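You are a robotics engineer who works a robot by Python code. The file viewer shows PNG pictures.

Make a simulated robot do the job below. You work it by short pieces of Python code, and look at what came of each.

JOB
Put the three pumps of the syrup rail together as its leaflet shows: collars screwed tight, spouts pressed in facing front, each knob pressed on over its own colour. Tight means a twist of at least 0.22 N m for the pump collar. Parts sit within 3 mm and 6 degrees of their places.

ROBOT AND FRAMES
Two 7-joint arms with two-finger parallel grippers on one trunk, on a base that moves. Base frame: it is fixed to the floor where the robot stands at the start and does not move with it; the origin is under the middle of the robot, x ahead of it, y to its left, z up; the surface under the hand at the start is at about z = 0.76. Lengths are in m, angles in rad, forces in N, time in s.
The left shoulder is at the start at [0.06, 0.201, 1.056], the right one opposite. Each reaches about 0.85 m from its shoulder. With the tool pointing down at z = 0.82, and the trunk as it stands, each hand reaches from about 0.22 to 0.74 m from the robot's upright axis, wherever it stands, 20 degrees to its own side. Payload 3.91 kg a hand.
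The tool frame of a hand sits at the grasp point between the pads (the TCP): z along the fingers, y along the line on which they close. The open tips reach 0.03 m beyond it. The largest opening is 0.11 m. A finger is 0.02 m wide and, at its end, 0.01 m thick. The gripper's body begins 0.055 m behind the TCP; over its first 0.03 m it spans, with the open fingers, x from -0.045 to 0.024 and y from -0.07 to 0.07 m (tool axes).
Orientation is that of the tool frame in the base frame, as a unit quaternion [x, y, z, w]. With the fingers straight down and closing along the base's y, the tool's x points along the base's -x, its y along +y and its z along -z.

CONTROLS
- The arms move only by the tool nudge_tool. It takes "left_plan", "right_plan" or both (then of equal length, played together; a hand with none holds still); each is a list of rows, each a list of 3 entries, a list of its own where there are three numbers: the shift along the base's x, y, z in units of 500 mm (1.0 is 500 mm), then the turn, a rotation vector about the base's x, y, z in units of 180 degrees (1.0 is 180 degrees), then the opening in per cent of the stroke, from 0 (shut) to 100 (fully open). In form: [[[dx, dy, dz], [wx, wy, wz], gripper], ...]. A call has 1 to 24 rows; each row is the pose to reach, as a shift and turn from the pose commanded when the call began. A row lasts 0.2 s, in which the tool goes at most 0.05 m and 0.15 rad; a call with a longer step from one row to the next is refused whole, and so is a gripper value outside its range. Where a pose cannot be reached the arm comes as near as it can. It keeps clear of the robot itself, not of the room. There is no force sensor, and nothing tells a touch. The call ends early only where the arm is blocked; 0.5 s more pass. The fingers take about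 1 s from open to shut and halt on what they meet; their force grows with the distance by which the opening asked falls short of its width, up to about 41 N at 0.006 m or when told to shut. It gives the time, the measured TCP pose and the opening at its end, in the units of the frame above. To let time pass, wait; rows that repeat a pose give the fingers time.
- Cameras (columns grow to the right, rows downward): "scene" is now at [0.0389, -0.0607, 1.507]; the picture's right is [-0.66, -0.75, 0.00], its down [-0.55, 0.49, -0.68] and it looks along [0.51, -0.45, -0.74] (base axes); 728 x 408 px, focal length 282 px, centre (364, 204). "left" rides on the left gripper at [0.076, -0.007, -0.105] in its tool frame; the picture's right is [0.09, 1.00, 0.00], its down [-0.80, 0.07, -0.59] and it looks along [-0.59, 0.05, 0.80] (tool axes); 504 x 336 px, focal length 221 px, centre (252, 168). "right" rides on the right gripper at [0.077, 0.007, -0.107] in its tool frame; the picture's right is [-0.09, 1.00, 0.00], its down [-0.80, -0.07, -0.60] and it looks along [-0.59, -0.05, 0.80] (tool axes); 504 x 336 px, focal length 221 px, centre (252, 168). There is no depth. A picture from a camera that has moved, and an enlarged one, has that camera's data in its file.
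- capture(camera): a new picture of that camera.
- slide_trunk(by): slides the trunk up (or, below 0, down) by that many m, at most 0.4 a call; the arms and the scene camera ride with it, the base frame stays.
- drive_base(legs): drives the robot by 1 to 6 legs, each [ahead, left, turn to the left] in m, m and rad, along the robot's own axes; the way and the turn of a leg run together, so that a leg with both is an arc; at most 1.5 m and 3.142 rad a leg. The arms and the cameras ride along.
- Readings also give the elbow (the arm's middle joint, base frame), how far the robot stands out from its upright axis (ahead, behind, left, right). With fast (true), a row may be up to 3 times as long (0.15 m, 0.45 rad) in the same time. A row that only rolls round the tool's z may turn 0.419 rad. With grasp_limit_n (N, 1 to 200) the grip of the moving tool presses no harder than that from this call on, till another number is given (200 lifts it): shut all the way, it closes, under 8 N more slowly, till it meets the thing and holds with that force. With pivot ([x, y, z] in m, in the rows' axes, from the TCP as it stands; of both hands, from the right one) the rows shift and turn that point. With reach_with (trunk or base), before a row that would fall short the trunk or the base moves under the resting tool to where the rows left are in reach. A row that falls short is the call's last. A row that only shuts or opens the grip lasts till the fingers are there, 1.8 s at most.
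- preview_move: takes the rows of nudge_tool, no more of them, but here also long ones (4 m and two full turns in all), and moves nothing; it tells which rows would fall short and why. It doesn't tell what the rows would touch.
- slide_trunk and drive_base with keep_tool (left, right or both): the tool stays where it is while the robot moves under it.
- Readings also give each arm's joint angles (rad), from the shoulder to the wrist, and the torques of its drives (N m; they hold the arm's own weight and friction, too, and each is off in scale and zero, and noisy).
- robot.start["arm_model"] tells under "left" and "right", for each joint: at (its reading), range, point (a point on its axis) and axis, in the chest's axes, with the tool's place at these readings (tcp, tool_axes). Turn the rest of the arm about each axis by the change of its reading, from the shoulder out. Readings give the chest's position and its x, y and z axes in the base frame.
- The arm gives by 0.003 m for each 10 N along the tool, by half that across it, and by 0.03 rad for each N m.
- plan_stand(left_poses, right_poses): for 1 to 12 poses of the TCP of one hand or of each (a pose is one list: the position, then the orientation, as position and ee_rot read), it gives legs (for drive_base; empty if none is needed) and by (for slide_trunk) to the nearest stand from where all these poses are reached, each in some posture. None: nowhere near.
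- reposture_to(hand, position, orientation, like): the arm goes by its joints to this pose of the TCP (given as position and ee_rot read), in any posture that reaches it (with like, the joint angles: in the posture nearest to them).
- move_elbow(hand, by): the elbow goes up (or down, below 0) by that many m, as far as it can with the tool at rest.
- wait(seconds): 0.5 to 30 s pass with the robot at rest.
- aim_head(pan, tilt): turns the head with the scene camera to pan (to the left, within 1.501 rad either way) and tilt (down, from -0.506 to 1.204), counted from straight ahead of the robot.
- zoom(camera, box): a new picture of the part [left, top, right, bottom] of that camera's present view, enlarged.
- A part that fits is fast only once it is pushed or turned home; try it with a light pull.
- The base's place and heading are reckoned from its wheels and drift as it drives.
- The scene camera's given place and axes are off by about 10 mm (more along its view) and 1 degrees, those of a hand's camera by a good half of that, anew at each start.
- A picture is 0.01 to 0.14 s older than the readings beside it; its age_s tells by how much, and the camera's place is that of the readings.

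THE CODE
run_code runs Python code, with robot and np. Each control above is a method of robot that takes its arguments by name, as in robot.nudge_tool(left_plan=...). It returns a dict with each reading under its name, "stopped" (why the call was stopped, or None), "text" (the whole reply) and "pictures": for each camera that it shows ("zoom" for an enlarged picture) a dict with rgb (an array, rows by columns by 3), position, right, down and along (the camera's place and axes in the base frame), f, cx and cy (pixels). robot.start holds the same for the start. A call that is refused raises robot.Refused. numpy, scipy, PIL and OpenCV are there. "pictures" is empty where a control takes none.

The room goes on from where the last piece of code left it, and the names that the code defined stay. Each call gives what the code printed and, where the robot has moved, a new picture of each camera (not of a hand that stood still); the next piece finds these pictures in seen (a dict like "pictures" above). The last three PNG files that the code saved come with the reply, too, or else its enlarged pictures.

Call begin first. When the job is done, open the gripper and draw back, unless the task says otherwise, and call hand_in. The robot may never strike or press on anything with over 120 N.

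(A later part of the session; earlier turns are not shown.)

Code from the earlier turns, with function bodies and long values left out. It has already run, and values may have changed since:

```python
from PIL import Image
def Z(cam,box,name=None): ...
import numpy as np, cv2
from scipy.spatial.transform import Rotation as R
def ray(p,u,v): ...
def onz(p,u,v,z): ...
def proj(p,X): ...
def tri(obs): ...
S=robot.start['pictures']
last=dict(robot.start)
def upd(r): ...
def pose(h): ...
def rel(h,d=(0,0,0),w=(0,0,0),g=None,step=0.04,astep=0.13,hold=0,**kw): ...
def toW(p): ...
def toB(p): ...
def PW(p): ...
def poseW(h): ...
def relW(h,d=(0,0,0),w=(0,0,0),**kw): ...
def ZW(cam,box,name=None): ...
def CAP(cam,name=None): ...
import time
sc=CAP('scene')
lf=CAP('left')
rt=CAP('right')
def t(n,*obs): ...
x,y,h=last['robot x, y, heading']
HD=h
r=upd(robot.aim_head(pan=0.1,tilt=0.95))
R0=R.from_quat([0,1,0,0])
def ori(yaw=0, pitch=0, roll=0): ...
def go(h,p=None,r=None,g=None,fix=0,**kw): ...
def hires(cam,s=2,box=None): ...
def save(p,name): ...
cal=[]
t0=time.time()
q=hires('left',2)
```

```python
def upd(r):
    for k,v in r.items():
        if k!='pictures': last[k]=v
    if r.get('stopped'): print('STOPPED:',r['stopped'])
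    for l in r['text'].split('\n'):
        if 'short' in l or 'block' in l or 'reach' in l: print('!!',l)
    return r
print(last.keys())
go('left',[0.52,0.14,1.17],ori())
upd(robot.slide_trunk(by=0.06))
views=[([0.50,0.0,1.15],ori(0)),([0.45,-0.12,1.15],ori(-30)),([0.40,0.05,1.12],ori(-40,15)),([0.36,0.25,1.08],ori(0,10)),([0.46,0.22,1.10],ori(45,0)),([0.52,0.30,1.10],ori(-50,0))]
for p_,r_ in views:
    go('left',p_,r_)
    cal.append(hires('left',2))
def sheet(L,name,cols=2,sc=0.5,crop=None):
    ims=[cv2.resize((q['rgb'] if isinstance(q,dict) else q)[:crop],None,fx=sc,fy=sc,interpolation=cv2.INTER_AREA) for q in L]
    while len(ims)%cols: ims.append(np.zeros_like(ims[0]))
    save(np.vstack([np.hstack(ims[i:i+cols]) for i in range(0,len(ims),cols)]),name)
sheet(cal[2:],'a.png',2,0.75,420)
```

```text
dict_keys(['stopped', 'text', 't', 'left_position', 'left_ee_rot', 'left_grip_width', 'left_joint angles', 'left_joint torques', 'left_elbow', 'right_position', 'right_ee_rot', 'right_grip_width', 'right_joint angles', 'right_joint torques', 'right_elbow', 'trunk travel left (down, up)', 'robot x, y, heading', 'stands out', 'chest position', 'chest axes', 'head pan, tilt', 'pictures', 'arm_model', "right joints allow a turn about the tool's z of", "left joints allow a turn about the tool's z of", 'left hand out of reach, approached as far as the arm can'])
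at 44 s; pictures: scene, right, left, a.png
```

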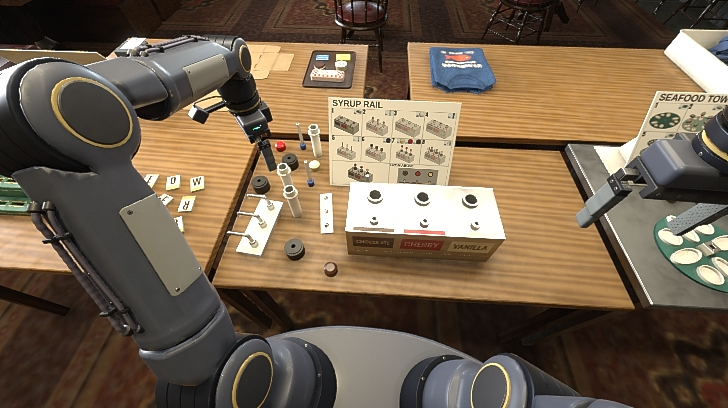

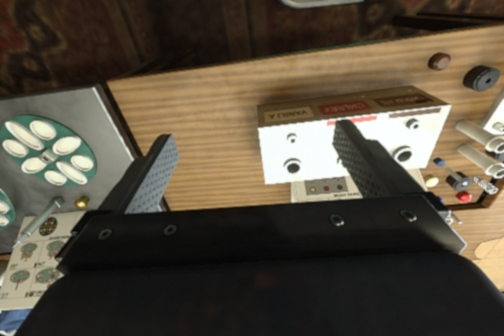

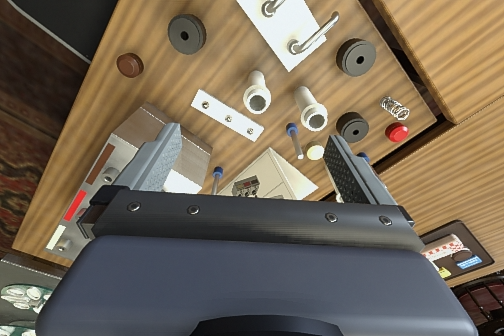

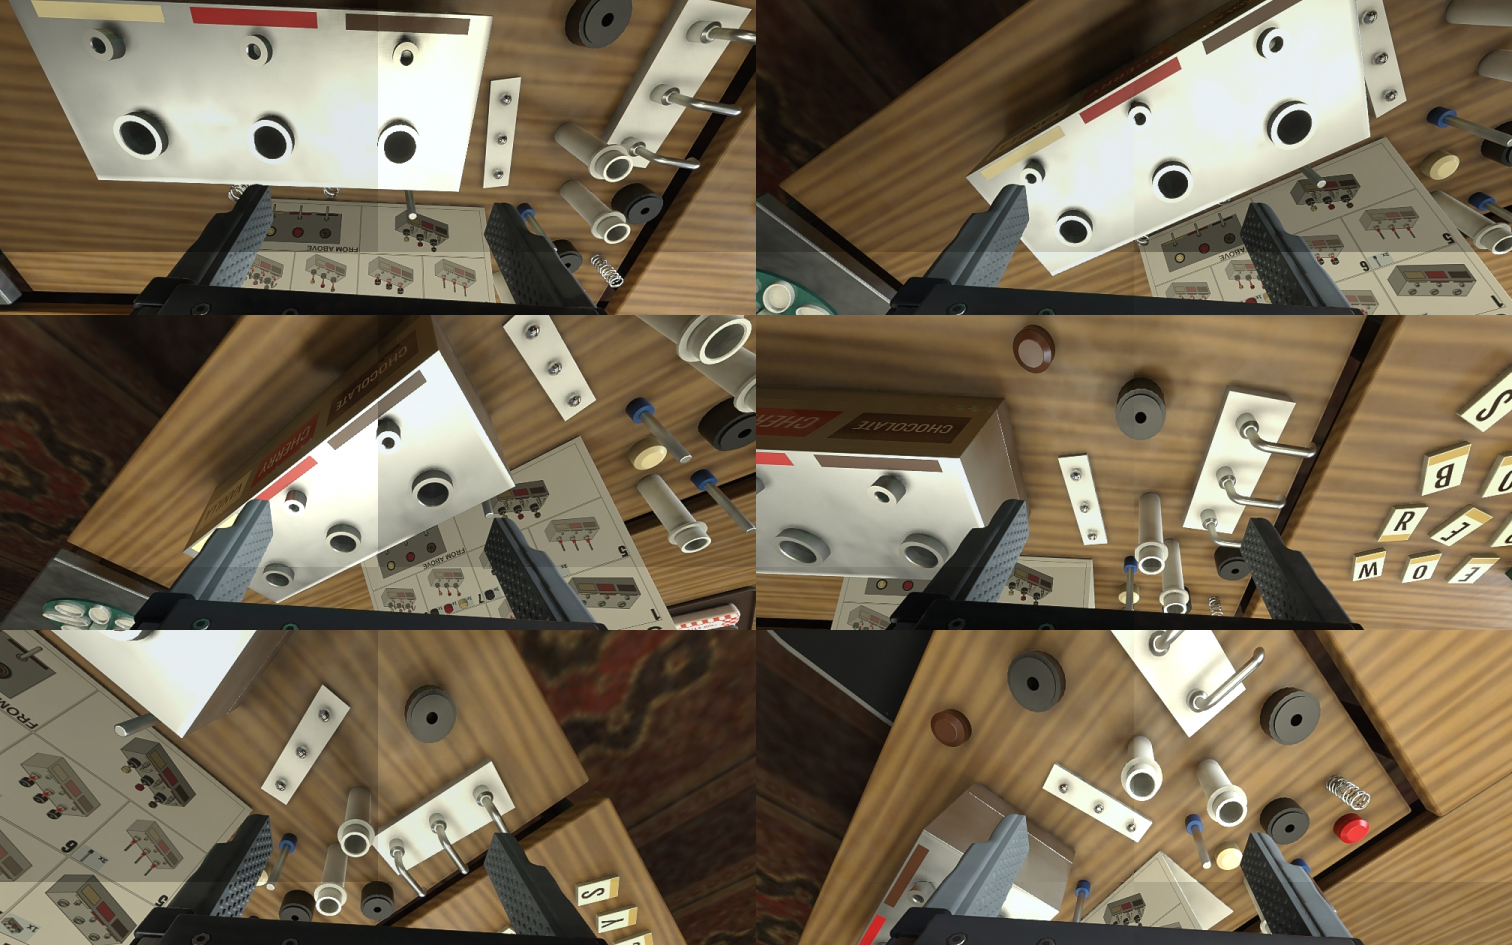

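```python
from scipy.optimize import least_squares
def Rc(q): 
    M=np.stack([q['right'],q['down'],q['along']],1); U,_,Vt=np.linalg.svd(M); return U@Vt
for q in cal:
    print(q['tr'].inv().apply(q['position']-q['tp']),(q['tr'].inv()*R.from_matrix(Rc(q))).as_rotvec())
sift=cv2.SIFT_create(nfeatures=6000,contrastThreshold=0.015)
def gmask(q):
    H,W=q['rgb'].shape[:2]; m=np.full((H,W),255,np.uint8); s=W/504
    if q['cam']!='scene':
        for poly in ([(165,118),(186,120),(186,150),(168,186),(335,192),(318,135),(345,128),(410,200),(504,290),(504,336),(0,336),(60,215),(130,140)],):
            cv2.fillPoly(m,[(np.array(poly)*s).astype(np.int32)],0)
    return m
def feats(q):
    if 'kp' not in q:
        g=cv2.cvtColor(q['rgb'],cv2.COLOR_RGB2GRAY)
        kp,de=sift.detectAndCompute(g,gmask(q)); q['kp']=np.array([k.pt for k in kp])+0.5; q['de']=de
    return q['kp'],q['de']
def nrm(q,uv): return np.c_[(uv[:,0]-q['cx'])/q['f'],(uv[:,1]-q['cy'])/q['f'],np.ones(len(uv))]
def match(a,b,tol=0.02):
    ka,da=feats(a);kb,db=feats(b)
    m=cv2.BFMatcher().knnMatch(da,db,k=2)
    m=[x for x,y in m if x.distance<0.75*y.distance]
    if len(m)<8: return np.zeros((0,2)),np.zeros((0,2))
    ua=ka[[x.queryIdx for x in m]];ub=kb[[x.trainIdx for x in m]]
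    ra=nrm(a,ua)@Rc(a).T;rb=nrm(b,ub)@Rc(b).T
    t=b['position']-a['position'];n=np.cross(t,ra);n/=np.linalg.norm(n,axis=1)[:,None]
    e=np.abs((n*rb).sum(1))/np.linalg.norm(rb,axis=1)
    k=e<tol
    return ua[k],ub[k]
M={}
for i in range(len(cal)):
    for j in range(i+1,len(cal)):
        ua,ub=match(cal[i],cal[j])
        if len(ua)>=8: M[i,j]=(ua,ub)
print({k:len(v[0]) for k,v in M.items()})
```

```text
[ 0.0764 -0.0078 -0.1044] [-0.5143 -0.4706  1.4282]
[ 0.0752 -0.0074 -0.1048] [-0.5142 -0.4697  1.4303]
[ 0.077  -0.0067 -0.1047] [-0.5133 -0.4694  1.4304]
[ 0.0765 -0.0066 -0.1052] [-0.5156 -0.4714  1.4267]
[ 0.0761 -0.0075 -0.1062] [-0.5102 -0.4713  1.4276]
[ 0.0783 -0.0072 -0.1059] [-0.5139 -0.471   1.4305]
[ 0.0763 -0.006  -0.1043] [-0.5152 -0.469   1.4306]
[ 0.0764 -0.0055 -0.104 ] [-0.5101 -0.4723  1.4271]
{(0, 1): 253, (0, 2): 43, (0, 3): 24, (0, 4): 50, (0, 5): 44, (0, 6): 43, (0, 7): 30, (1, 2): 64, (1, 3): 29, (1, 4): 43, (1, 5): 25, (1, 6): 57, (1, 7): 12, (2, 3): 31, (2, 4): 33, (2, 5): 20, (2, 6): 25, (3, 4): 121, (3, 5): 13, (3, 6): 22, (4, 5): 27, (4, 7): 42, (5, 6): 30, (5, 7): 18, (6, 7): 23}
at 44 s; pictures: none, as the robot has not moved
```

```python
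def epi_res(poses,L,M):
    out=[]
    for (i,j),(ua,ub) in M.items():
        (pa_,Ra),(pb_,Rb)=poses[i],poses[j]
        ra=nrm(L[i],ua)@Ra.T;rb=nrm(L[j],ub)@Rb.T
        ra/=np.linalg.norm(ra,axis=1)[:,None];rb/=np.linalg.norm(rb,axis=1)[:,None]
        t=pb_-pa_;t=t/np.linalg.norm(t)
        na=np.cross(t,ra);nb=np.cross(t,rb)
        out.append((na*rb).sum(1)/np.sqrt((na**2).sum(1)+(nb**2).sum(1))*442)
    return np.concatenate(out)
Tn=np.mean([q['tr'].inv().apply(q['position']-q['tp']) for q in cal],0)
Rn=R.concatenate([q['tr'].inv()*R.from_matrix(Rc(q)) for q in cal]).mean()
def fit(L,M,src,sp,sr):
    base=[(q['position'],Rc(q)) if src=='cam' else (q['tp']+q['tr'].apply(Tn),(q['tr']*Rn).as_matrix()) for q in L]
    def poses(x):
        D=R.from_rotvec(x[3:6]).as_matrix();P=[]
        for i,(p_,R_) in enumerate(base):
            e=x[6+6*i:12+6*i]
            P.append((p_+R_@x[:3]+e[:3]*sp,R.from_rotvec(e[3:]*sr).as_matrix()@R_@D))
        return P
    def f(x):
        e=epi_res(poses(x),L,M)/0.4
        e=np.sign(e)*np.sqrt(np.log1p(e**2))
        return np.r_[e,x[:3]/0.006,x[3:6]/0.012,x[6:]]
    s=least_squares(f,np.zeros(6+6*len(L)),x_scale='jac')
    e=epi_res(poses(s.x),L,M)
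    cov=np.linalg.inv(s.jac.T@s.jac)
    print(src,sp,'cost',s.cost,'med',np.median(np.abs(e)),'dt',s.x[:3]*1000,'dr',s.x[3:6],'sd',np.sqrt(np.diag(cov))[:6]*1000,'pose err',s.x[6:].reshape(-1,6).std(0))
    return s.x,poses(s.x)
for src in('cam','tcp'):
    for sp,sr in((1e-6,1e-6),(0.0003,0.0006),(0.001,0.002)):
        x,P=fit(cal,M,src,sp,sr)
```

```text
cam 1e-06 cost 809.883013220849 med 0.4896274732003778 dt [ -1.8178  -3.6629 -13.7651] dr [-0.006   0.0007  0.0013] sd [0.2482 0.5216 0.4073 0.6175 0.4667 0.2498] pose err [0.033  0.0283 0.0207 0.0169 0.0211 0.0101]
cam 0.0003 cost 557.7811732303715 med 0.1599643416541322 dt [ -2.1739  -1.6071 -12.6482] dr [-0.0024 -0.0009  0.0038] sd [0.3967 1.0734 1.1785 0.8288 0.8131 0.827 ] pose err [0.5173 1.0427 0.9742 1.3463 1.0538 1.3212]
cam 0.001 cost 522.9305039933232 med 0.14238550702297226 dt [ -2.0559  -2.1459 -11.6947] dr [-0.0019 -0.0024  0.0047] sd [0.8867 2.338  2.755  1.6861 1.9673 2.1292] pose err [0.2114 0.5451 0.675  0.4147 0.5691 0.4538]
tcp 1e-06 cost 655.419476353102 med 0.3460343069481123 dt [ -1.957    1.0325 -16.8535] dr [-0.0065  0.0014  0.0024] sd [0.2268 0.4548 0.338  0.5849 0.419  0.2158] pose err [0.048  0.026  0.0223 0.0153 0.0269 0.006 ]
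tcp 0.0003 cost 538.636876996061 med 0.1519885633721217 dt [ -2.1955   0.5101 -15.8125] dr [-0.0061 -0.0004  0.0045] sd [0.3979 1.0587 1.1719 0.8159 0.8158 0.8197] pose err [0.7463 0.6582 0.728  0.8549 0.6495 0.6337]
tcp 0.001 cost 520.7545587178465 med 0.1423840270073221 dt [ -1.9503  -0.7792 -13.1807] dr [-0.0052 -0.0015  0.0048] sd [0.8858 2.3225 2.7524 1.6833 1.9701 2.1295] pose err [0.3887 0.4424 0.4772 0.3406 0.3825 0.3554]
at 44 s; pictures: none, as the robot has not moved
```

```python
def avgpose(q,Tn,Rn):
    p1=q['position'];r1=R.from_matrix(Rc(q));p2=q['tp']+q['tr'].apply(Tn);r2=q['tr']*Rn
    return (p1+p2)/2,R.concatenate([r1,r2]).mean().as_matrix()
def fit2(L,M,Tn,Rn,sp=0.0005,sr=0.001,free=True):
    base=[avgpose(q,Tn,Rn) for q in L]
    def poses(x):
        D=R.from_rotvec(x[3:6]).as_matrix();P=[]
        for i,(p_,R_) in enumerate(base):
            e=x[8+6*i:14+6*i]
            P.append((p_+R_@x[:3]+e[:3]*sp,R.from_rotvec(e[3:]*sr).as_matrix()@R_@D))
        return P
    def und(q,u,x):
        c=np.array([q['cx'],q['cy']]);n=(u-c)/q['f'];r2=(n**2).sum(1)[:,None]
        return c+n*(1+x[6]+x[7]*r2)*q['f']
    def res(x): return epi_res(poses(x),L,{k:(und(L[k[0]],a,x),und(L[k[1]],b,x)) for k,(a,b) in M.items()})
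    def f(x):
        e=res(x)/0.3
        e=np.sign(e)*np.sqrt(np.log1p(e**2))
        return np.r_[e,x[:3]/0.008,x[3:6]/0.012,x[6:8]/(0.05 if free else 1e-6),x[8:]]
    s=least_squares(f,np.zeros(8+6*len(L)),x_scale='jac')
    cov=np.linalg.inv(s.jac.T@s.jac)
    print('cost',s.cost,'med',np.median(np.abs(res(s.x))),'dt',s.x[:3]*1000,'dr',s.x[3:6],'f,k',s.x[6:8],'sd',np.sqrt(np.diag(cov))[:8]*1000,'pose err',s.x[8:].reshape(-1,6).std(0))
    return s.x,poses(s.x)
x,P=fit2(cal,M,Tn,Rn,free=True); x,P=fit2(cal,M,Tn,Rn,free=False)
fing=[]
for g in (100,50,20,0):
    rel('left',g=g,hold=6)
    q=ZW('left',[150,90,360,230]); q['w']=last['left_grip_width']; fing.append(q); print(q['w'],q['f'],q['cx'],q['cy'])
sheet(fing,'a.png',2,1.5)
```

```text
cost 635.7181111442264 med 0.14239803348912583 dt [ -1.9854   0.0168 -15.4454] dr [-0.0038 -0.0016  0.0046] f,k [-0.0017 -0.0004] sd [0.5094 1.4611 1.8283 0.9998 1.0884 1.1684 1.7815 0.665 ] pose err [0.3554 0.4617 0.9339 0.6825 0.6644 0.4956]
cost 636.0325711485463 med 0.14223310449312374 dt [ -1.9005   0.0073 -14.7887] dr [-0.0039 -0.0017  0.0045] f,k [-0. -0.] sd [0.5001 1.4614 1.717  0.9767 1.0833 1.1656 0.001  0.001 ] pose err [0.3617 0.4556 0.9126 0.6364 0.6719 0.5477]
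0.1102 531.0 244.8 187.2
0.0554 531.0 244.8 187.2
0.0223 531.0 244.8 187.2
0.0 531.0 244.8 187.2
at 52 s; pictures: scene, left, a.png
```

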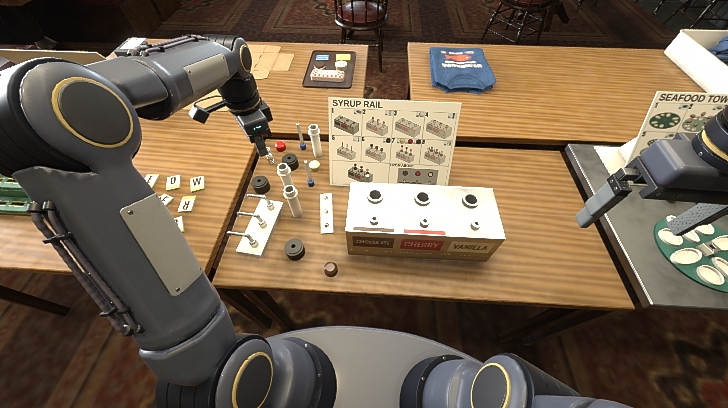

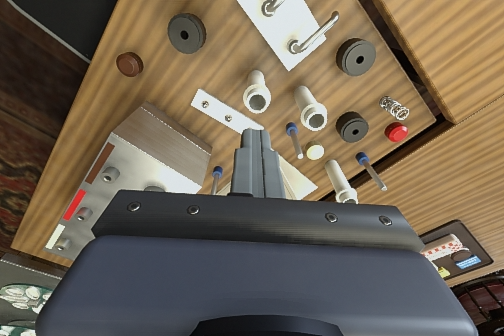

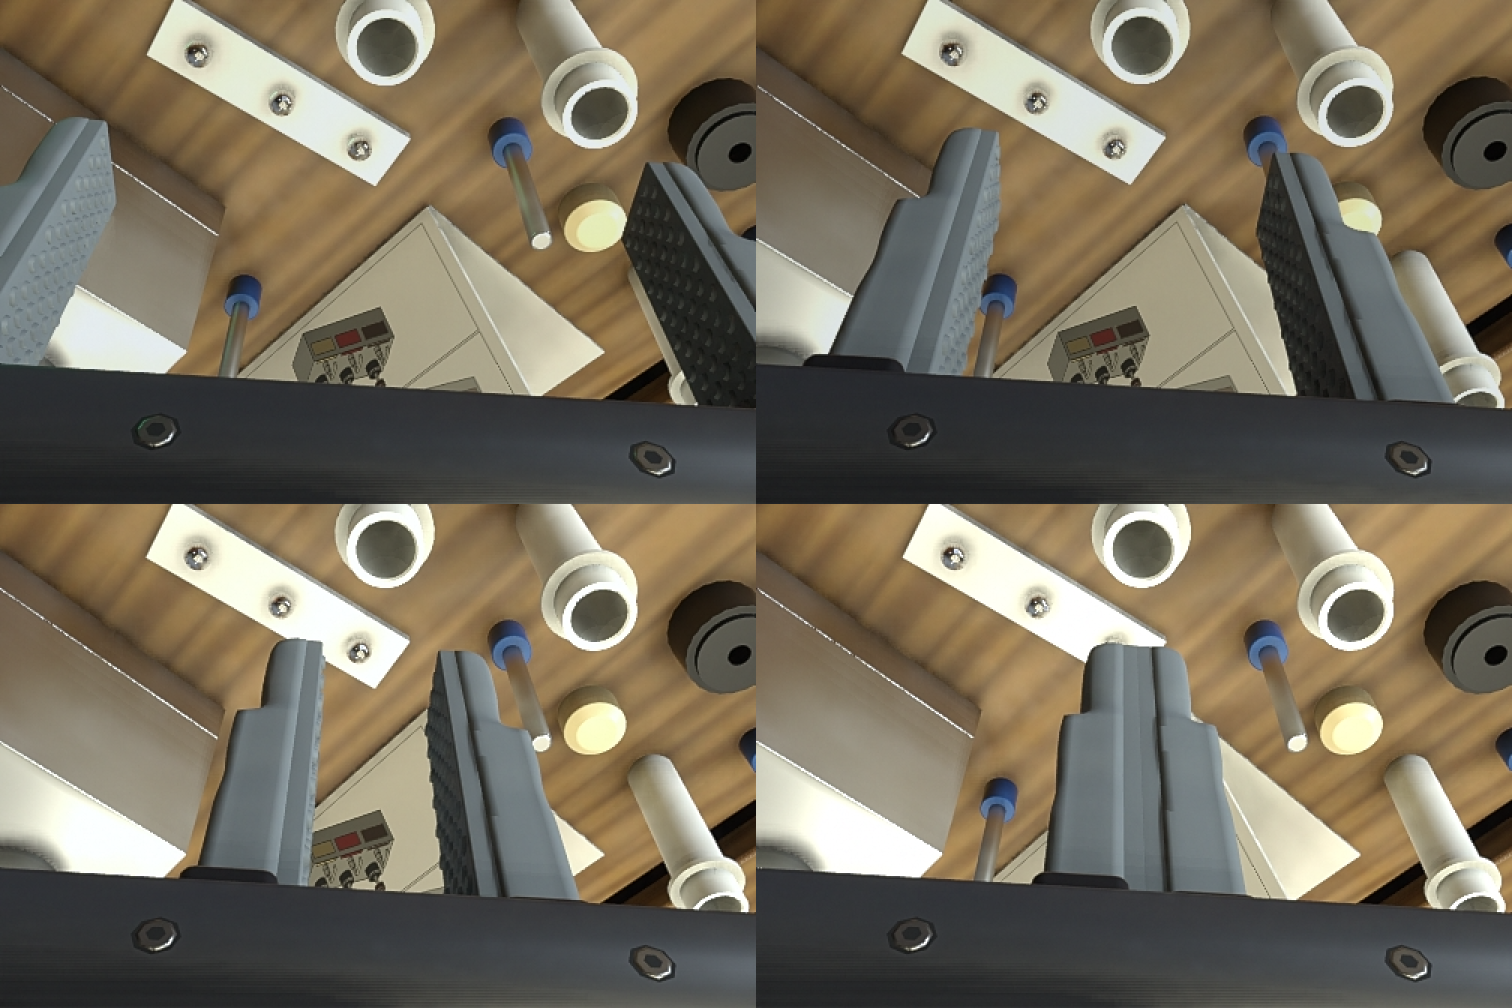

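```python
def tipcheck(dt,dr):
    Rm=(Rn*R.from_rotvec(dr)).as_matrix(); o=Tn+Rn.apply(dt)
    q=fing[0]
    for nm,(a,b),w in (('near',((106,121),(646,163)),.1102),('far',((116,203),(623,232)),.1102),('near',((999-756,131),(1273-756,153)),.0554),('near',((322,641-504),(441,651-504)),.0223)):
        d=[Rm@nrm(q,np.array([u])/1.5)[0] for u in (a,b)]
        # points differ by w along tool y
        s=np.linalg.lstsq(np.stack([-d[0],d[1]],1),np.array([0,w,0]),rcond=None)[0]
        print(nm,(o+s[0]*d[0])*1000,(o+s[1]*d[1])*1000)
tipcheck(np.zeros(3),np.zeros(3)); print(); tipcheck(x[:3],x[3:6]); print(Tn,Rn.as_matrix().T)
```

```text
near [  3.4372 -52.7946  41.9143] [ 3.6405 57.405  42.0154]
far [-15.3572 -52.5628  41.5136] [-13.7124  57.6032  42.5349]
near [  4.3073 -25.3864  40.5791] [ 4.2885 30.0136 40.5698]
near [ 9.6715 -9.4153 29.8988] [ 9.5911 12.8844 29.859 ]

near [ 11.6555 -55.5633  29.8445] [11.3731 54.6357 29.7028]
far [ -7.1643 -55.431   29.4062] [-5.976  54.7511 30.1504]
near [ 12.4108 -28.145   28.4501] [12.1481 27.2534 28.3185]
near [ 17.7468 -12.1644  17.7522] [17.5683 10.1338 17.6629]
[ 0.0765 -0.0068 -0.105 ] [[ 0.0875  0.9962  0.0003]
 [-0.8014  0.0705 -0.594 ]
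 [-0.5918  0.0518  0.8045]]
at 52 s; pictures: none, as the robot has not moved
```

```python
rel('left',g=100,hold=5)
for p_,r_ in [([0.52,0.16,1.10],ori(-100)),([0.50,0.16,1.10],ori(20)),([0.50,0.26,1.10],ori(100)),([0.56,0.24,1.08],ori(0))]:
    go('left',p_,r_); cal.append(hires('left',2))
sheet(cal[8:],'a.png',2,0.75,420)
for i in range(len(cal)):
    for j in range(max(i+1,8),len(cal)):
        ua,ub=match(cal[i],cal[j])
        if len(ua)>=8: M[i,j]=(ua,ub)
x,P=fit2(cal,M,Tn,Rn,free=False)
tipcheck(x[:3],x[3:6])
```

```text
cost 1601.9112629584222 med 0.1680080809048373 dt [ -2.1741   0.5454 -14.5441] dr [-0.0025 -0.0018  0.0056] f,k [ 0. -0.] sd [0.2534 1.256  1.6274 0.5214 0.8148 0.9968 0.001  0.001 ] pose err [0.7799 0.7905 0.9136 0.7096 0.6388 0.5625]
near [ 11.3135 -55.7819  29.8495] [10.9321 54.4165 29.6588]
far [ -7.5116 -55.6688  29.4464] [-6.4155 54.516  30.1305]
near [ 12.0423 -28.3638  28.4414] [11.7297 27.034  28.2853]
near [ 17.3484 -12.3836  17.728 ] [17.1498  9.9142 17.629 ]
at 66 s; pictures: scene, left, a.png
```

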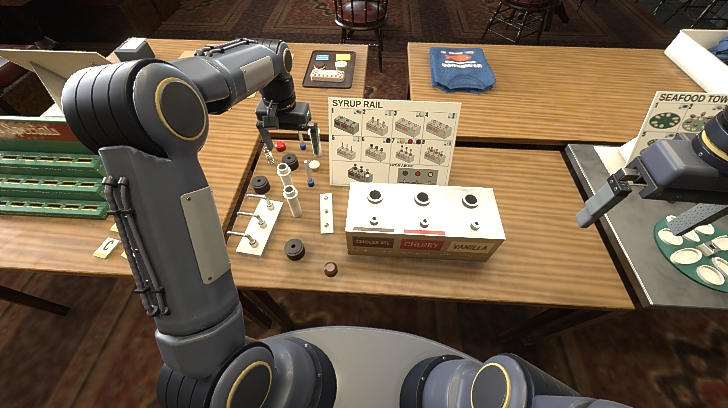

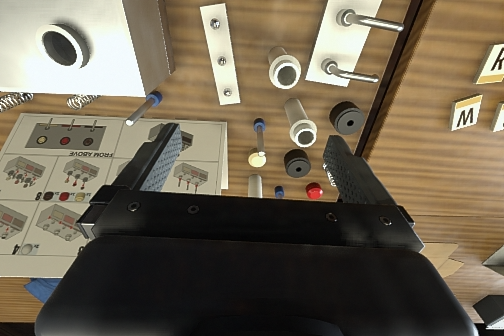

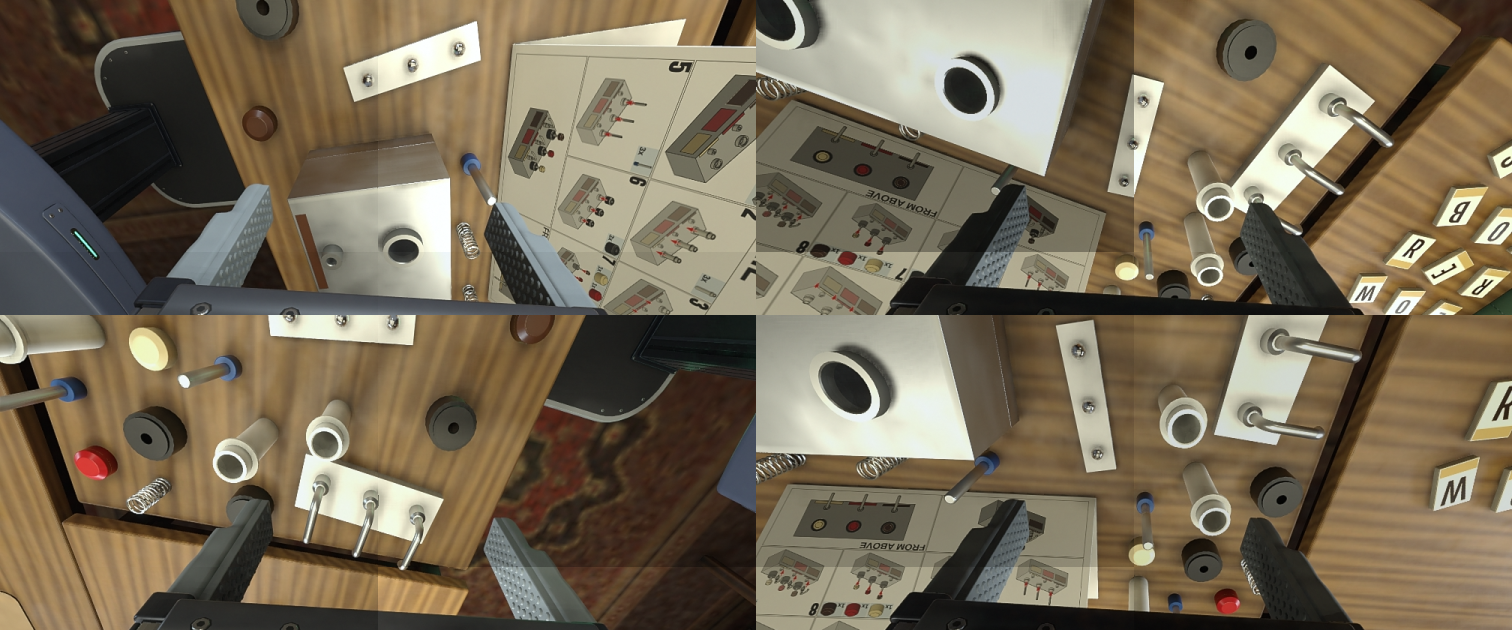

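```python
CAL={'left':(Tn,Rn,x[:3].copy(),x[3:6].copy())}
def setpose(q,p_,R_):
    q=dict(q); q['position']=p_; q['right'],q['down'],q['along']=R_[:,0],R_[:,1],R_[:,2]; return q
def fixcam(q):
    Tn_,Rn_,dt,dr=CAL[q['cam']]
    p_,R_=avgpose(q,Tn_,Rn_)
    o=setpose(q,p_+R_@dt,R_@R.from_rotvec(dr).as_matrix())
    r=R.from_matrix(R_)*Rn_.inv(); o['tr']=r; o['tp']=p_-r.apply(Tn_)
    return o
C=[setpose(q,*pp) for q,pp in zip(cal,P)]
pk={'barA':((594,63),(704,43)),'barB':((623,185),(718,169)),'barC':((530,354),(601,346)),'pl1':((313,158),(405,143)),'pl2':((544,223),(631,208)),'pl3':((581,372),(650,361)),'colB':((702,177),(783,163)),'colC':((606,269),(674,258)),'knV':((530,252),(597,241)),'ball2':((473,59),(481+76,42)),'ball3':((481,120),(559,105)),
'spr1top':((213,131),(297,115)),'spr2top':((73,138),(152,122)),'leafBL':((476,179),(548,166)),'leafBR':((107,160),(175,146)),'railBL':((349,101),(457,81)),'tray':((502,141),(578,127)),'rack':((623,96),(703,83))}
X={}
for k,(a,b) in pk.items():
    X[k],e=tri([(C[0],*a),(C[1],*b)]); print(k,X[k],e)
print(tri([(C[2],400/.75,146/.75),(C[3],(1291-756)/.75,123/.75)]))
print(tri([(C[2],271/.75,140/.75),(C[3],(1170-756)/.75,181/.75)]))
print(tri([(C[2],138/.75,137/.75),(C[3],(1073-756)/.75,230/.75)]))
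print(tri([(C[1],61,409),(C[2],0,0)])[0]*0, onz(C[1],61,409,1.0))
```

```text
barA [0.5446 0.2818 0.8903] [0.2, 0.2]
barB [0.633  0.3261 0.8918] [0.1, 0.1]
barC [0.8385 0.269  0.8838] [1.7, 1.7]
pl1 [0.6373 0.0528 0.8799] [0.7, 0.7]
pl2 [0.6774 0.2627 0.8821] [0.2, 0.2]
pl3 [0.8583 0.3329 0.8839] [0.3, 0.3]
colB [0.6401 0.429  0.8154] [0.0, 0.0]
colC [0.7619 0.3575 0.801 ] [0.1, 0.1]
knV [0.7546 0.2636 0.7858] [0.2, 0.2]
ball2 [0.559  0.184  0.7762] [0.2, 0.2]
ball3 [0.6129 0.1948 0.7754] [0.2, 0.2]
spr1top [ 0.6331 -0.0541  0.8349] [0.1, 0.1]
spr2top [ 0.6541 -0.1986  0.8229] [0.2, 0.2]
leafBL [0.6752 0.1926 0.7738] [0.0, 0.0]
leafBR [ 0.6928 -0.2248  0.7628] [0.3, 0.3]
railBL [0.5829 0.0993 0.9128] [0.1, 0.1]
tray [0.6322 0.2186 0.774 ] [0.0, 0.0]
rack [0.5804 0.3415 0.7641] [0.9, 0.9]
(array([0.5351, 0.0239, 0.9057]), [1.4, 1.4])
(array([ 0.5399, -0.1156,  0.9073]), [0.5, 0.5])
(array([ 0.5421, -0.2464,  0.9225]), [0.6, 0.6])
[0. 0. 0.] [ 0.8672 -0.2502  1.    ]
at 66 s; pictures: none, as the robot has not moved
```

```python
from scipy.ndimage import map_coordinates,gaussian_filter
def projN(p,X):
    d=np.atleast_2d(X)-p['position']; z=d@p['along']
    return np.c_[p['cx']+p['f']*(d@p['right'])/z,p['cy']+p['f']*(d@p['down'])/z]
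def circ(c,r,n=48,ax=None):
    a=np.arange(n)*2*np.pi/n; P_=np.c_[r*np.cos(a),r*np.sin(a),0*a]
    if ax is not None: P_=ax.apply(P_)
    return np.array(c)+P_
def gray(q):
    if 'g' not in q: q['g']=gaussian_filter(q['rgb'].astype(float).mean(2),0.7)
    return q['g']
def edges(q,c,r,pol,sr,n=48,ax=None,thr=3):
    u=projN(q,circ(c,r,n,ax)); t=np.roll(u,-1,0)-np.roll(u,1,0); nn=np.c_[t[:,1],-t[:,0]]; nn/=np.linalg.norm(nn,axis=1)[:,None]
    nn*=np.sign(((u-u.mean(0))*nn).sum(1))[:,None]
    s=np.arange(-sr,sr+.01,.25); pts=u[:,None]+nn[:,None]*s[None,:,None]
    v=map_coordinates(gray(q),[pts[...,1]-.5,pts[...,0]-.5],order=1,mode='nearest')
    g=np.gradient(v,axis=1)*4; g=np.abs(g) if pol==0 else g*pol
    g=gaussian_filter(g,(0,1.5)); k=g.argmax(1); ok=(g.max(1)>thr)&(k>0)&(k<len(s)-1)
    H,W=q['rgb'].shape[:2]; ok&=(u[:,0]>2)&(u[:,0]<W-2)&(u[:,1]>2)&(u[:,1]<H-2)
    return u+nn*s[k][:,None],nn,ok
def fitcirc(V,c,r,pol,srs=(6,3,2),fixz=False,fixr=False,ax=None,verbose=True):
    x=np.r_[c,r].astype(float); free=np.array([1,1,not fixz,not fixr],bool)
    for sr in srs:
        E=[edges(q,x[:3],x[3],pol,sr,ax=ax) for q in V]
        def f(y):
            xx=x.copy();xx[free]=y
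            return np.concatenate([((projN(q,circ(xx[:3],xx[3],ax=ax))-e)*nn).sum(1)[ok] for q,(e,nn,ok) in zip(V,E)])
        s=least_squares(f,x[free],loss='cauchy',f_scale=0.7,x_scale=0.001); x[free]=s.x
    res=f(x[free])
    if verbose: print('c',x[:3],'d %.1f mm'%(x[3]*2000),'med %.2f'%np.median(np.abs(res)),'n',[int(e[2].sum()) for e in E])
    return x[:3],x[3]
def crop(q,c,half=0.03,size=240,circles=(),pts=()):
    u=proj(q,c); d=(np.array(c)-q['position'])@q['along']; h=half*q['f']/d; s=size/(2*h)
    A=np.array([[s,0,size/2-s*(u[0]-.5)-.5],[0,s,size/2-s*(u[1]-.5)-.5]])
    im=cv2.warpAffine(q['rgb'],A,(size,size),flags=cv2.INTER_CUBIC)
    for cc in circles:
        w=(projN(q,circ(cc[0],cc[1],24,cc[2] if len(cc)>2 else None))-u)*s+size/2-.5
        for a in w: cv2.circle(im,(int(a[0]*16),int(a[1]*16)),14,(0,255,0),-1,cv2.LINE_AA,4)
    for a in pts:
        a=(proj(q,a)-u)*s+size/2-.5; cv2.circle(im,(int(a[0]*16),int(a[1]*16)),24,(255,0,255),-1,cv2.LINE_AA,4)
    return im
def vis(q,c,m=15):
    u=proj(q,c);H,W=q['rgb'].shape[:2]
    if (np.array(c)-q['position'])@q['along']<0.03 or not(m<u[0]<W-m and m<u[1]<H-m): return False
    return gmask(q)[int(u[1]),int(u[0])]>0
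O={}
ims=[]
for k,c,r in (('barA',X['barA'],.009),('barB',X['barB'],.009),('barC',X['barC'],.009),('s1',(.5351,.0239,.914),.0135),('s2',(.5399,-.1156,.914),.0135),('s3',(.5421,-.2464,.918),.0135)):
    V=[q for q in C if vis(q,c)]; print(k,end=' ')
    O[k]=fitcirc(V,c,r,1,(8,5,3,2))
    row=[crop(q,O[k][0],0.035,200,[O[k]]) for q in V[:7]]; ims+=row+[np.zeros_like(row[0])]*(7-len(row))
sheet(ims,'a.png',7,1)
```

```text
barA c [0.5464 0.2807 0.896 ] d 24.5 mm med 0.24 n [48, 48, 48, 48, 48, 48, 48, 48, 47, 48]
barB c [0.6334 0.3253 0.896 ] d 24.3 mm med 0.25 n [48, 48, 48, 48, 48, 48, 48, 48]
barC c [0.8306 0.2668 0.8963] d 24.1 mm med 0.01 n [48, 48, 32, 48]
s1 c [0.5327 0.0218 0.9219] d 34.2 mm med 0.24 n [48, 48, 45, 46, 41, 47]
s2 c [ 0.5388 -0.113   0.9216] d 34.0 mm med 0.21 n [48, 47, 48, 41, 22]
s3 c [ 0.5444 -0.2475  0.922 ] d 34.0 mm med 0.23 n [48, 46, 46]
at 66 s; pictures: a.png
```

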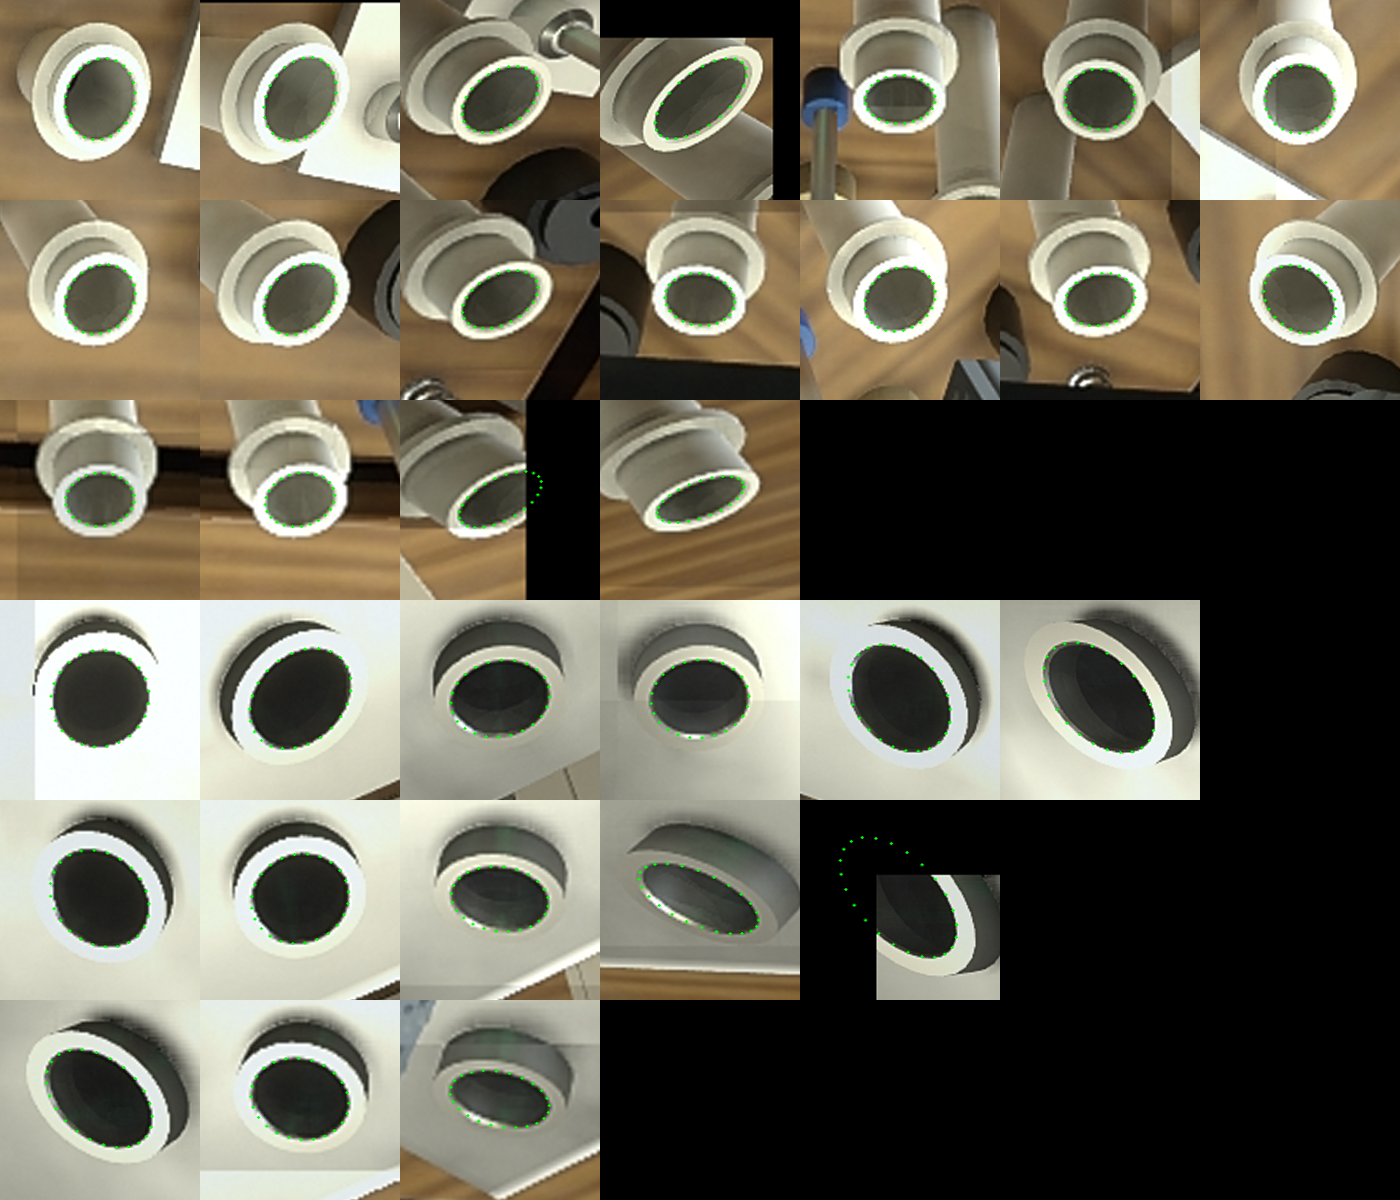

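```python
def meas(items,name='a.png',src=None,half=0.035):
    ims=[]
    for k,c,r,pol,*o in items:
        V=[q for q in (src or C) if vis(q,c)]; print(k,end=' ')
        O[k]=fitcirc(V,c,r,pol,**(o[0] if o else {}))
        row=[crop(q,O[k][0],half,200,[O[k]]) for q in V[:7]]; ims+=row+[np.zeros_like(row[0])]*(7-len(row))
    sheet(ims,name,7,1)
cA=tri([(C[5],(1141-756)/.75,(417-315)/.75),(C[6],432/.75,(718-630)/.75),(C[7],(1032-756)/.75,(684-630)/.75)]);print(cA)
kC=tri([(C[5],(1032-756)/.75,(350-315)/.75),(C[7],(947-756)/.75,(729-630)/.75),(C[8],257/.75,125/.75)]);print(kC)
kR=tri([(C[0],634,320),(C[7],(1353-756)/.75,(829-630)/.75),(C[10],91/.75,(463-315)/.75)]);print(kR)
t1=tri([(C[2],405/.75,55/.75),(C[3],(1273-756)/.75,43/.75),(C[5],(882-756)/.75,(494-315)/.75)]);print(t1)
t2=tri([(C[2],256/.75,50/.75),(C[3],(1139-756)/.75,116/.75)]);print(t2)
t3=tri([(C[2],100/.75,45/.75),(C[3],(1031-756)/.75,178/.75)]);print(t3)
meas([('barAo',O['barA'][0],.016,-1,dict(srs=(3,2))),('barAf',O['barA'][0]-[0,0,.02],.0205,-1,dict(srs=(4,3,2))),('colA',cA[0],.005,1),('colB',X['colB']-[0,0,.008],.005,1),('colC',X['colC'],.005,1),('colAo',cA[0],.023,0,dict(srs=(4,2)))],'a.png')
meas([('t1',t1[0],.006,1),('t2',t2[0],.006,1),('t3',t3[0],.006,1),('pl1',X['pl1'],.0045,-1),('pl2',X['pl2'],.0045,-1),('pl3',X['pl3'],.0045,-1)],'b.png',half=.02)
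meas([('knC',kC[0],.011,0),('knR',kR[0],.011,0),('knV',X['knV'],.011,0)],'c.png')
```

```text
(array([0.4078, 0.253 , 0.8009]), [0.6, 0.8, 0.6])
(array([0.358 , 0.1353, 0.7801]), [0.7, 0.4, 1.1])
(array([0.857 , 0.4252, 0.7682]), [2.1, 0.9, 3.0])
(array([0.4494, 0.0167, 0.9227]), [0.4, 0.1, 0.5])
(array([ 0.456 , -0.1169,  0.9176]), [0.3, 0.3])
(array([ 0.4627, -0.2521,  0.9226]), [0.1, 0.1])
barAo c [0.5464 0.2807 0.897 ] d 32.1 mm med 0.24 n [37, 40, 45, 48, 48, 47, 36, 44, 37, 41]
barAf c [0.5464 0.2807 0.8771] d 43.1 mm med 0.25 n [48, 38, 34, 20, 34, 32, 34, 27, 40, 43]
colA c [0.4084 0.2533 0.8004] d 12.8 mm med 0.25 n [48, 48, 48, 48, 48, 48]
colB c [0.645  0.4355 0.8002] d 12.6 mm med 0.13 n [48, 48, 48, 48, 48, 48, 48]
colC c [0.7643 0.3588 0.7998] d 12.6 mm med 0.23 n [48, 48, 48, 48, 48, 48]
colAo c [0.4086 0.2535 0.8019] d 48.2 mm med 0.37 n [28, 25, 25, 29, 18, 24]
t1 c [0.4509 0.0181 0.9259] d 12.1 mm med 0.20 n [47, 48, 42, 40, 40]
t2 c [ 0.4567 -0.1164  0.9262] d 12.0 mm med 0.19 n [45, 48, 46]
t3 c [ 0.4624 -0.2504  0.9274] d 12.1 mm med 0.13 n [38, 45]
pl1 c [0.6374 0.0536 0.8811] d 9.4 mm med 0.24 n [48, 48, 48, 48, 48, 47]
pl2 c [0.6777 0.2626 0.8811] d 9.8 mm med 0.25 n [48, 48, 48, 48, 47, 48, 45, 48]
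pl3 c [0.8609 0.3336 0.881 ] d 10.0 mm med 0.24 n [48, 48]
knC c [0.3595 0.1352 0.7877] d 25.0 mm med 0.27 n [48, 45, 43]
knR c [0.8514 0.4227 0.7781] d 35.9 mm med 0.41 n [30, 28, 33]
knV c [0.759  0.2652 0.7869] d 26.4 mm med 0.33 n [31, 27, 43, 44, 23, 26, 39, 36, 31]
at 66 s; pictures: a.png, b.png, c.png
```

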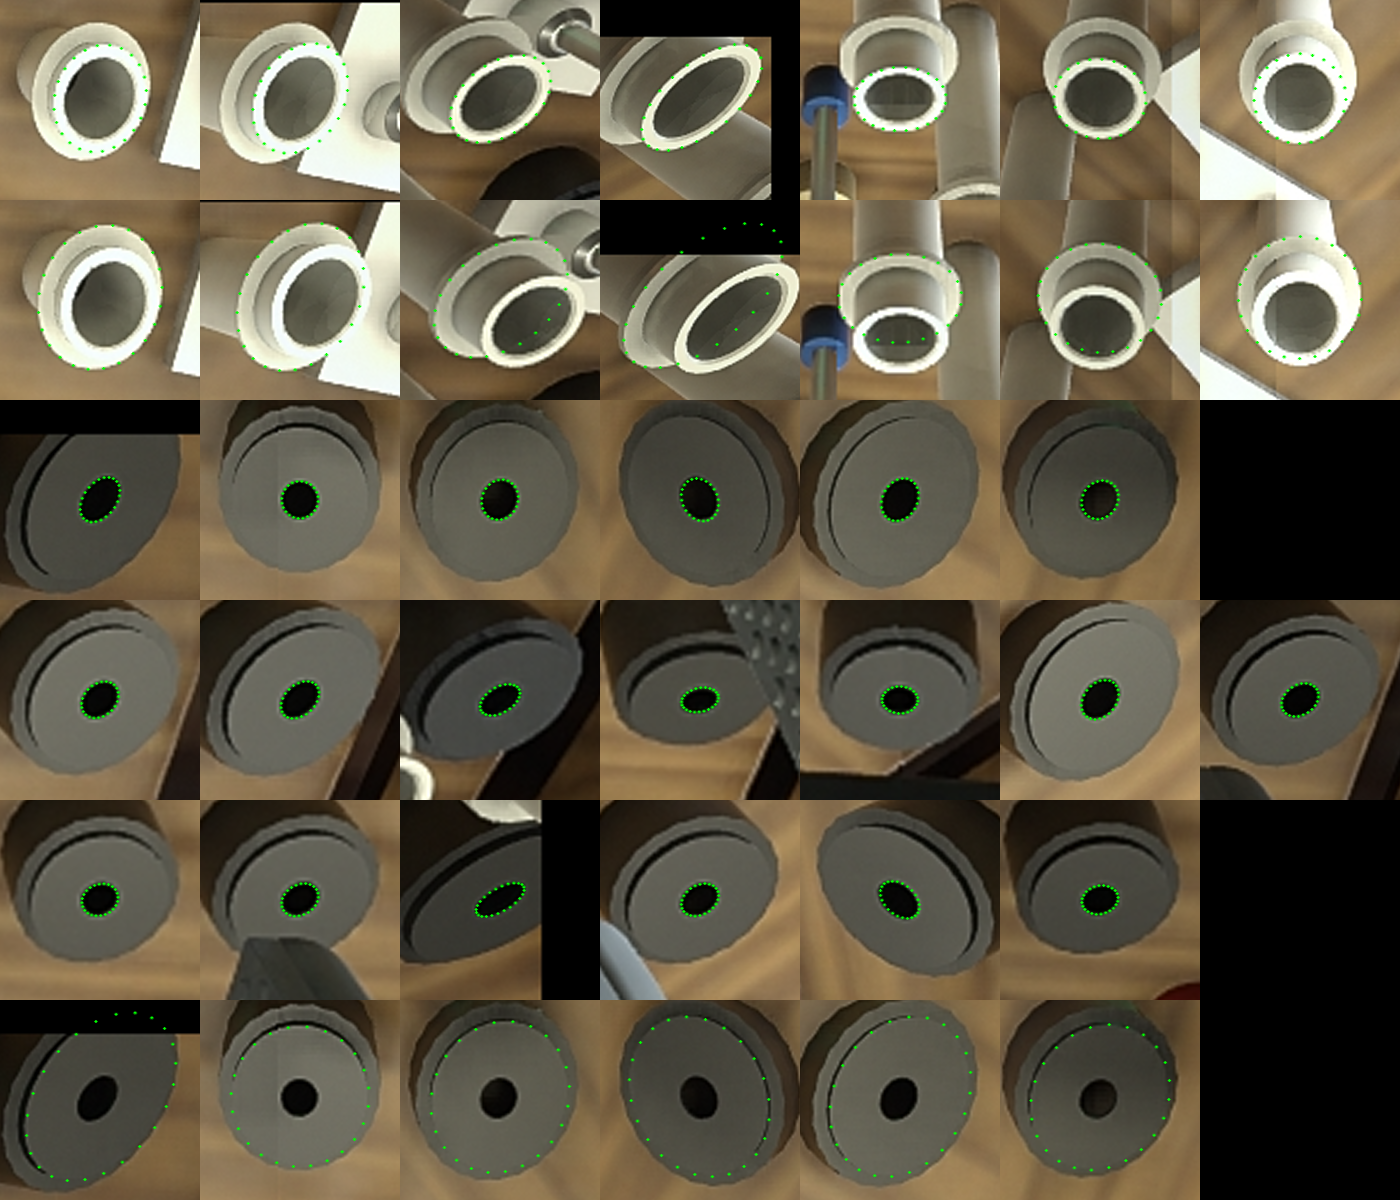

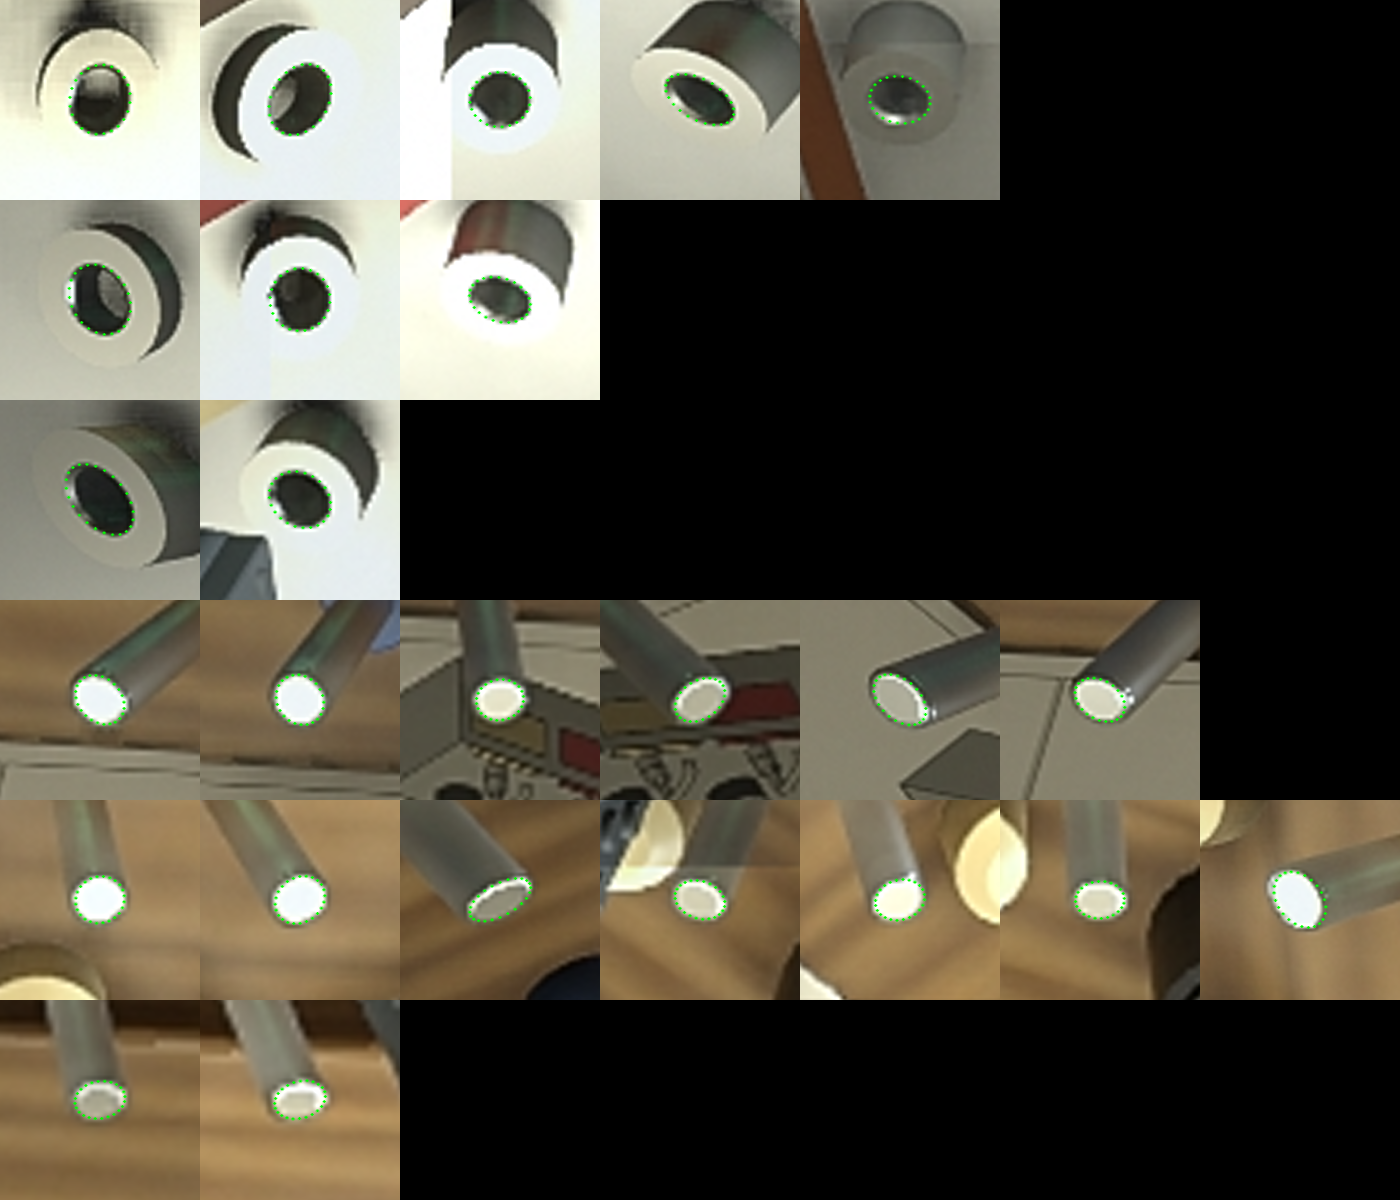

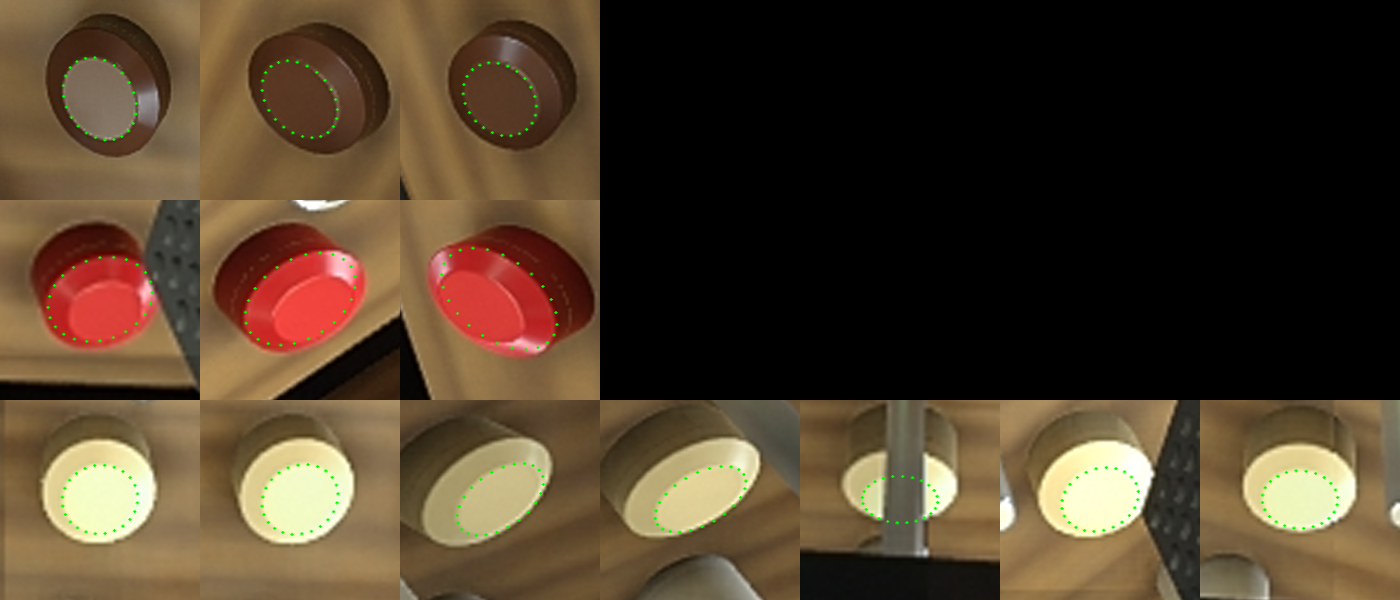

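```python
print(poseW('right'),toW(last['chest position']))
go('right',[0.30,-0.40,1.08],ori(0))
go('right',[0.36,-0.36,1.02],ori(130,15))
calr=[hires('right',2)]
go('right',[0.30,-0.42,0.93],ori(110,25))
calr.append(hires('right',2))
sheet(calr,'a.png',1,1,460)
print(last['text'])
```

```text
(array([ 0.2822, -0.3314,  1.2622]), Rotation.from_matrix(array([[-1.    , -0.0033, -0.0009],
                            [-0.0034,  1.    ,  0.0039],
                            [ 0.0009,  0.0039, -1.    ]]))) [-0.0035 -0.0022  1.1206]
t: 73.2
left_position: [0.5476, -0.4924, 1.0788]
left_ee_rot: [0.224, 0.975, 0.001, -0.001]
left_grip_width: 0.1099
left_joint angles: [-0.204, 0.675, -0.278, 1.234, -0.187, 1.253, 0.042]
left_joint torques: [-6.05, -14.53, 0.4, -5.38, -0.11, 0.0, 0.03]
left_elbow: [0.2825, -0.3485, 1.3827]
right_position: [0.0256, -0.9659, 0.9321]
right_ee_rot: [-0.651, 0.727, 0.148, 0.162]
right_grip_width: 0.1101
right_joint angles: [0.792, 0.466, -0.014, 1.808, -0.063, 1.016, -2.653]
right_joint torques: [-2.61, -13.07, 1.96, -3.61, 0.18, 0.43, -0.08]
right_elbow: [-0.0936, -0.8968, 1.3681]
right joints allow a turn about the tool's z of: [6.283, -1.222]
trunk travel left (down, up): [-0.565, 0.025]
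robot x, y, heading: [-0.0605, -0.459, -0.455]
stands out: [0.61, 0.287, 0.308, 0.563]
chest position: [-0.0637, -0.4612, 1.1208]
chest axes: [[0.8999, -0.4361, -0.0019], [0.4361, 0.8999, 0.0007], [0.0015, -0.0015, 1.0]]
head pan, tilt: [0.098, 0.948]
at 73 s; pictures: scene, right, a.png
```

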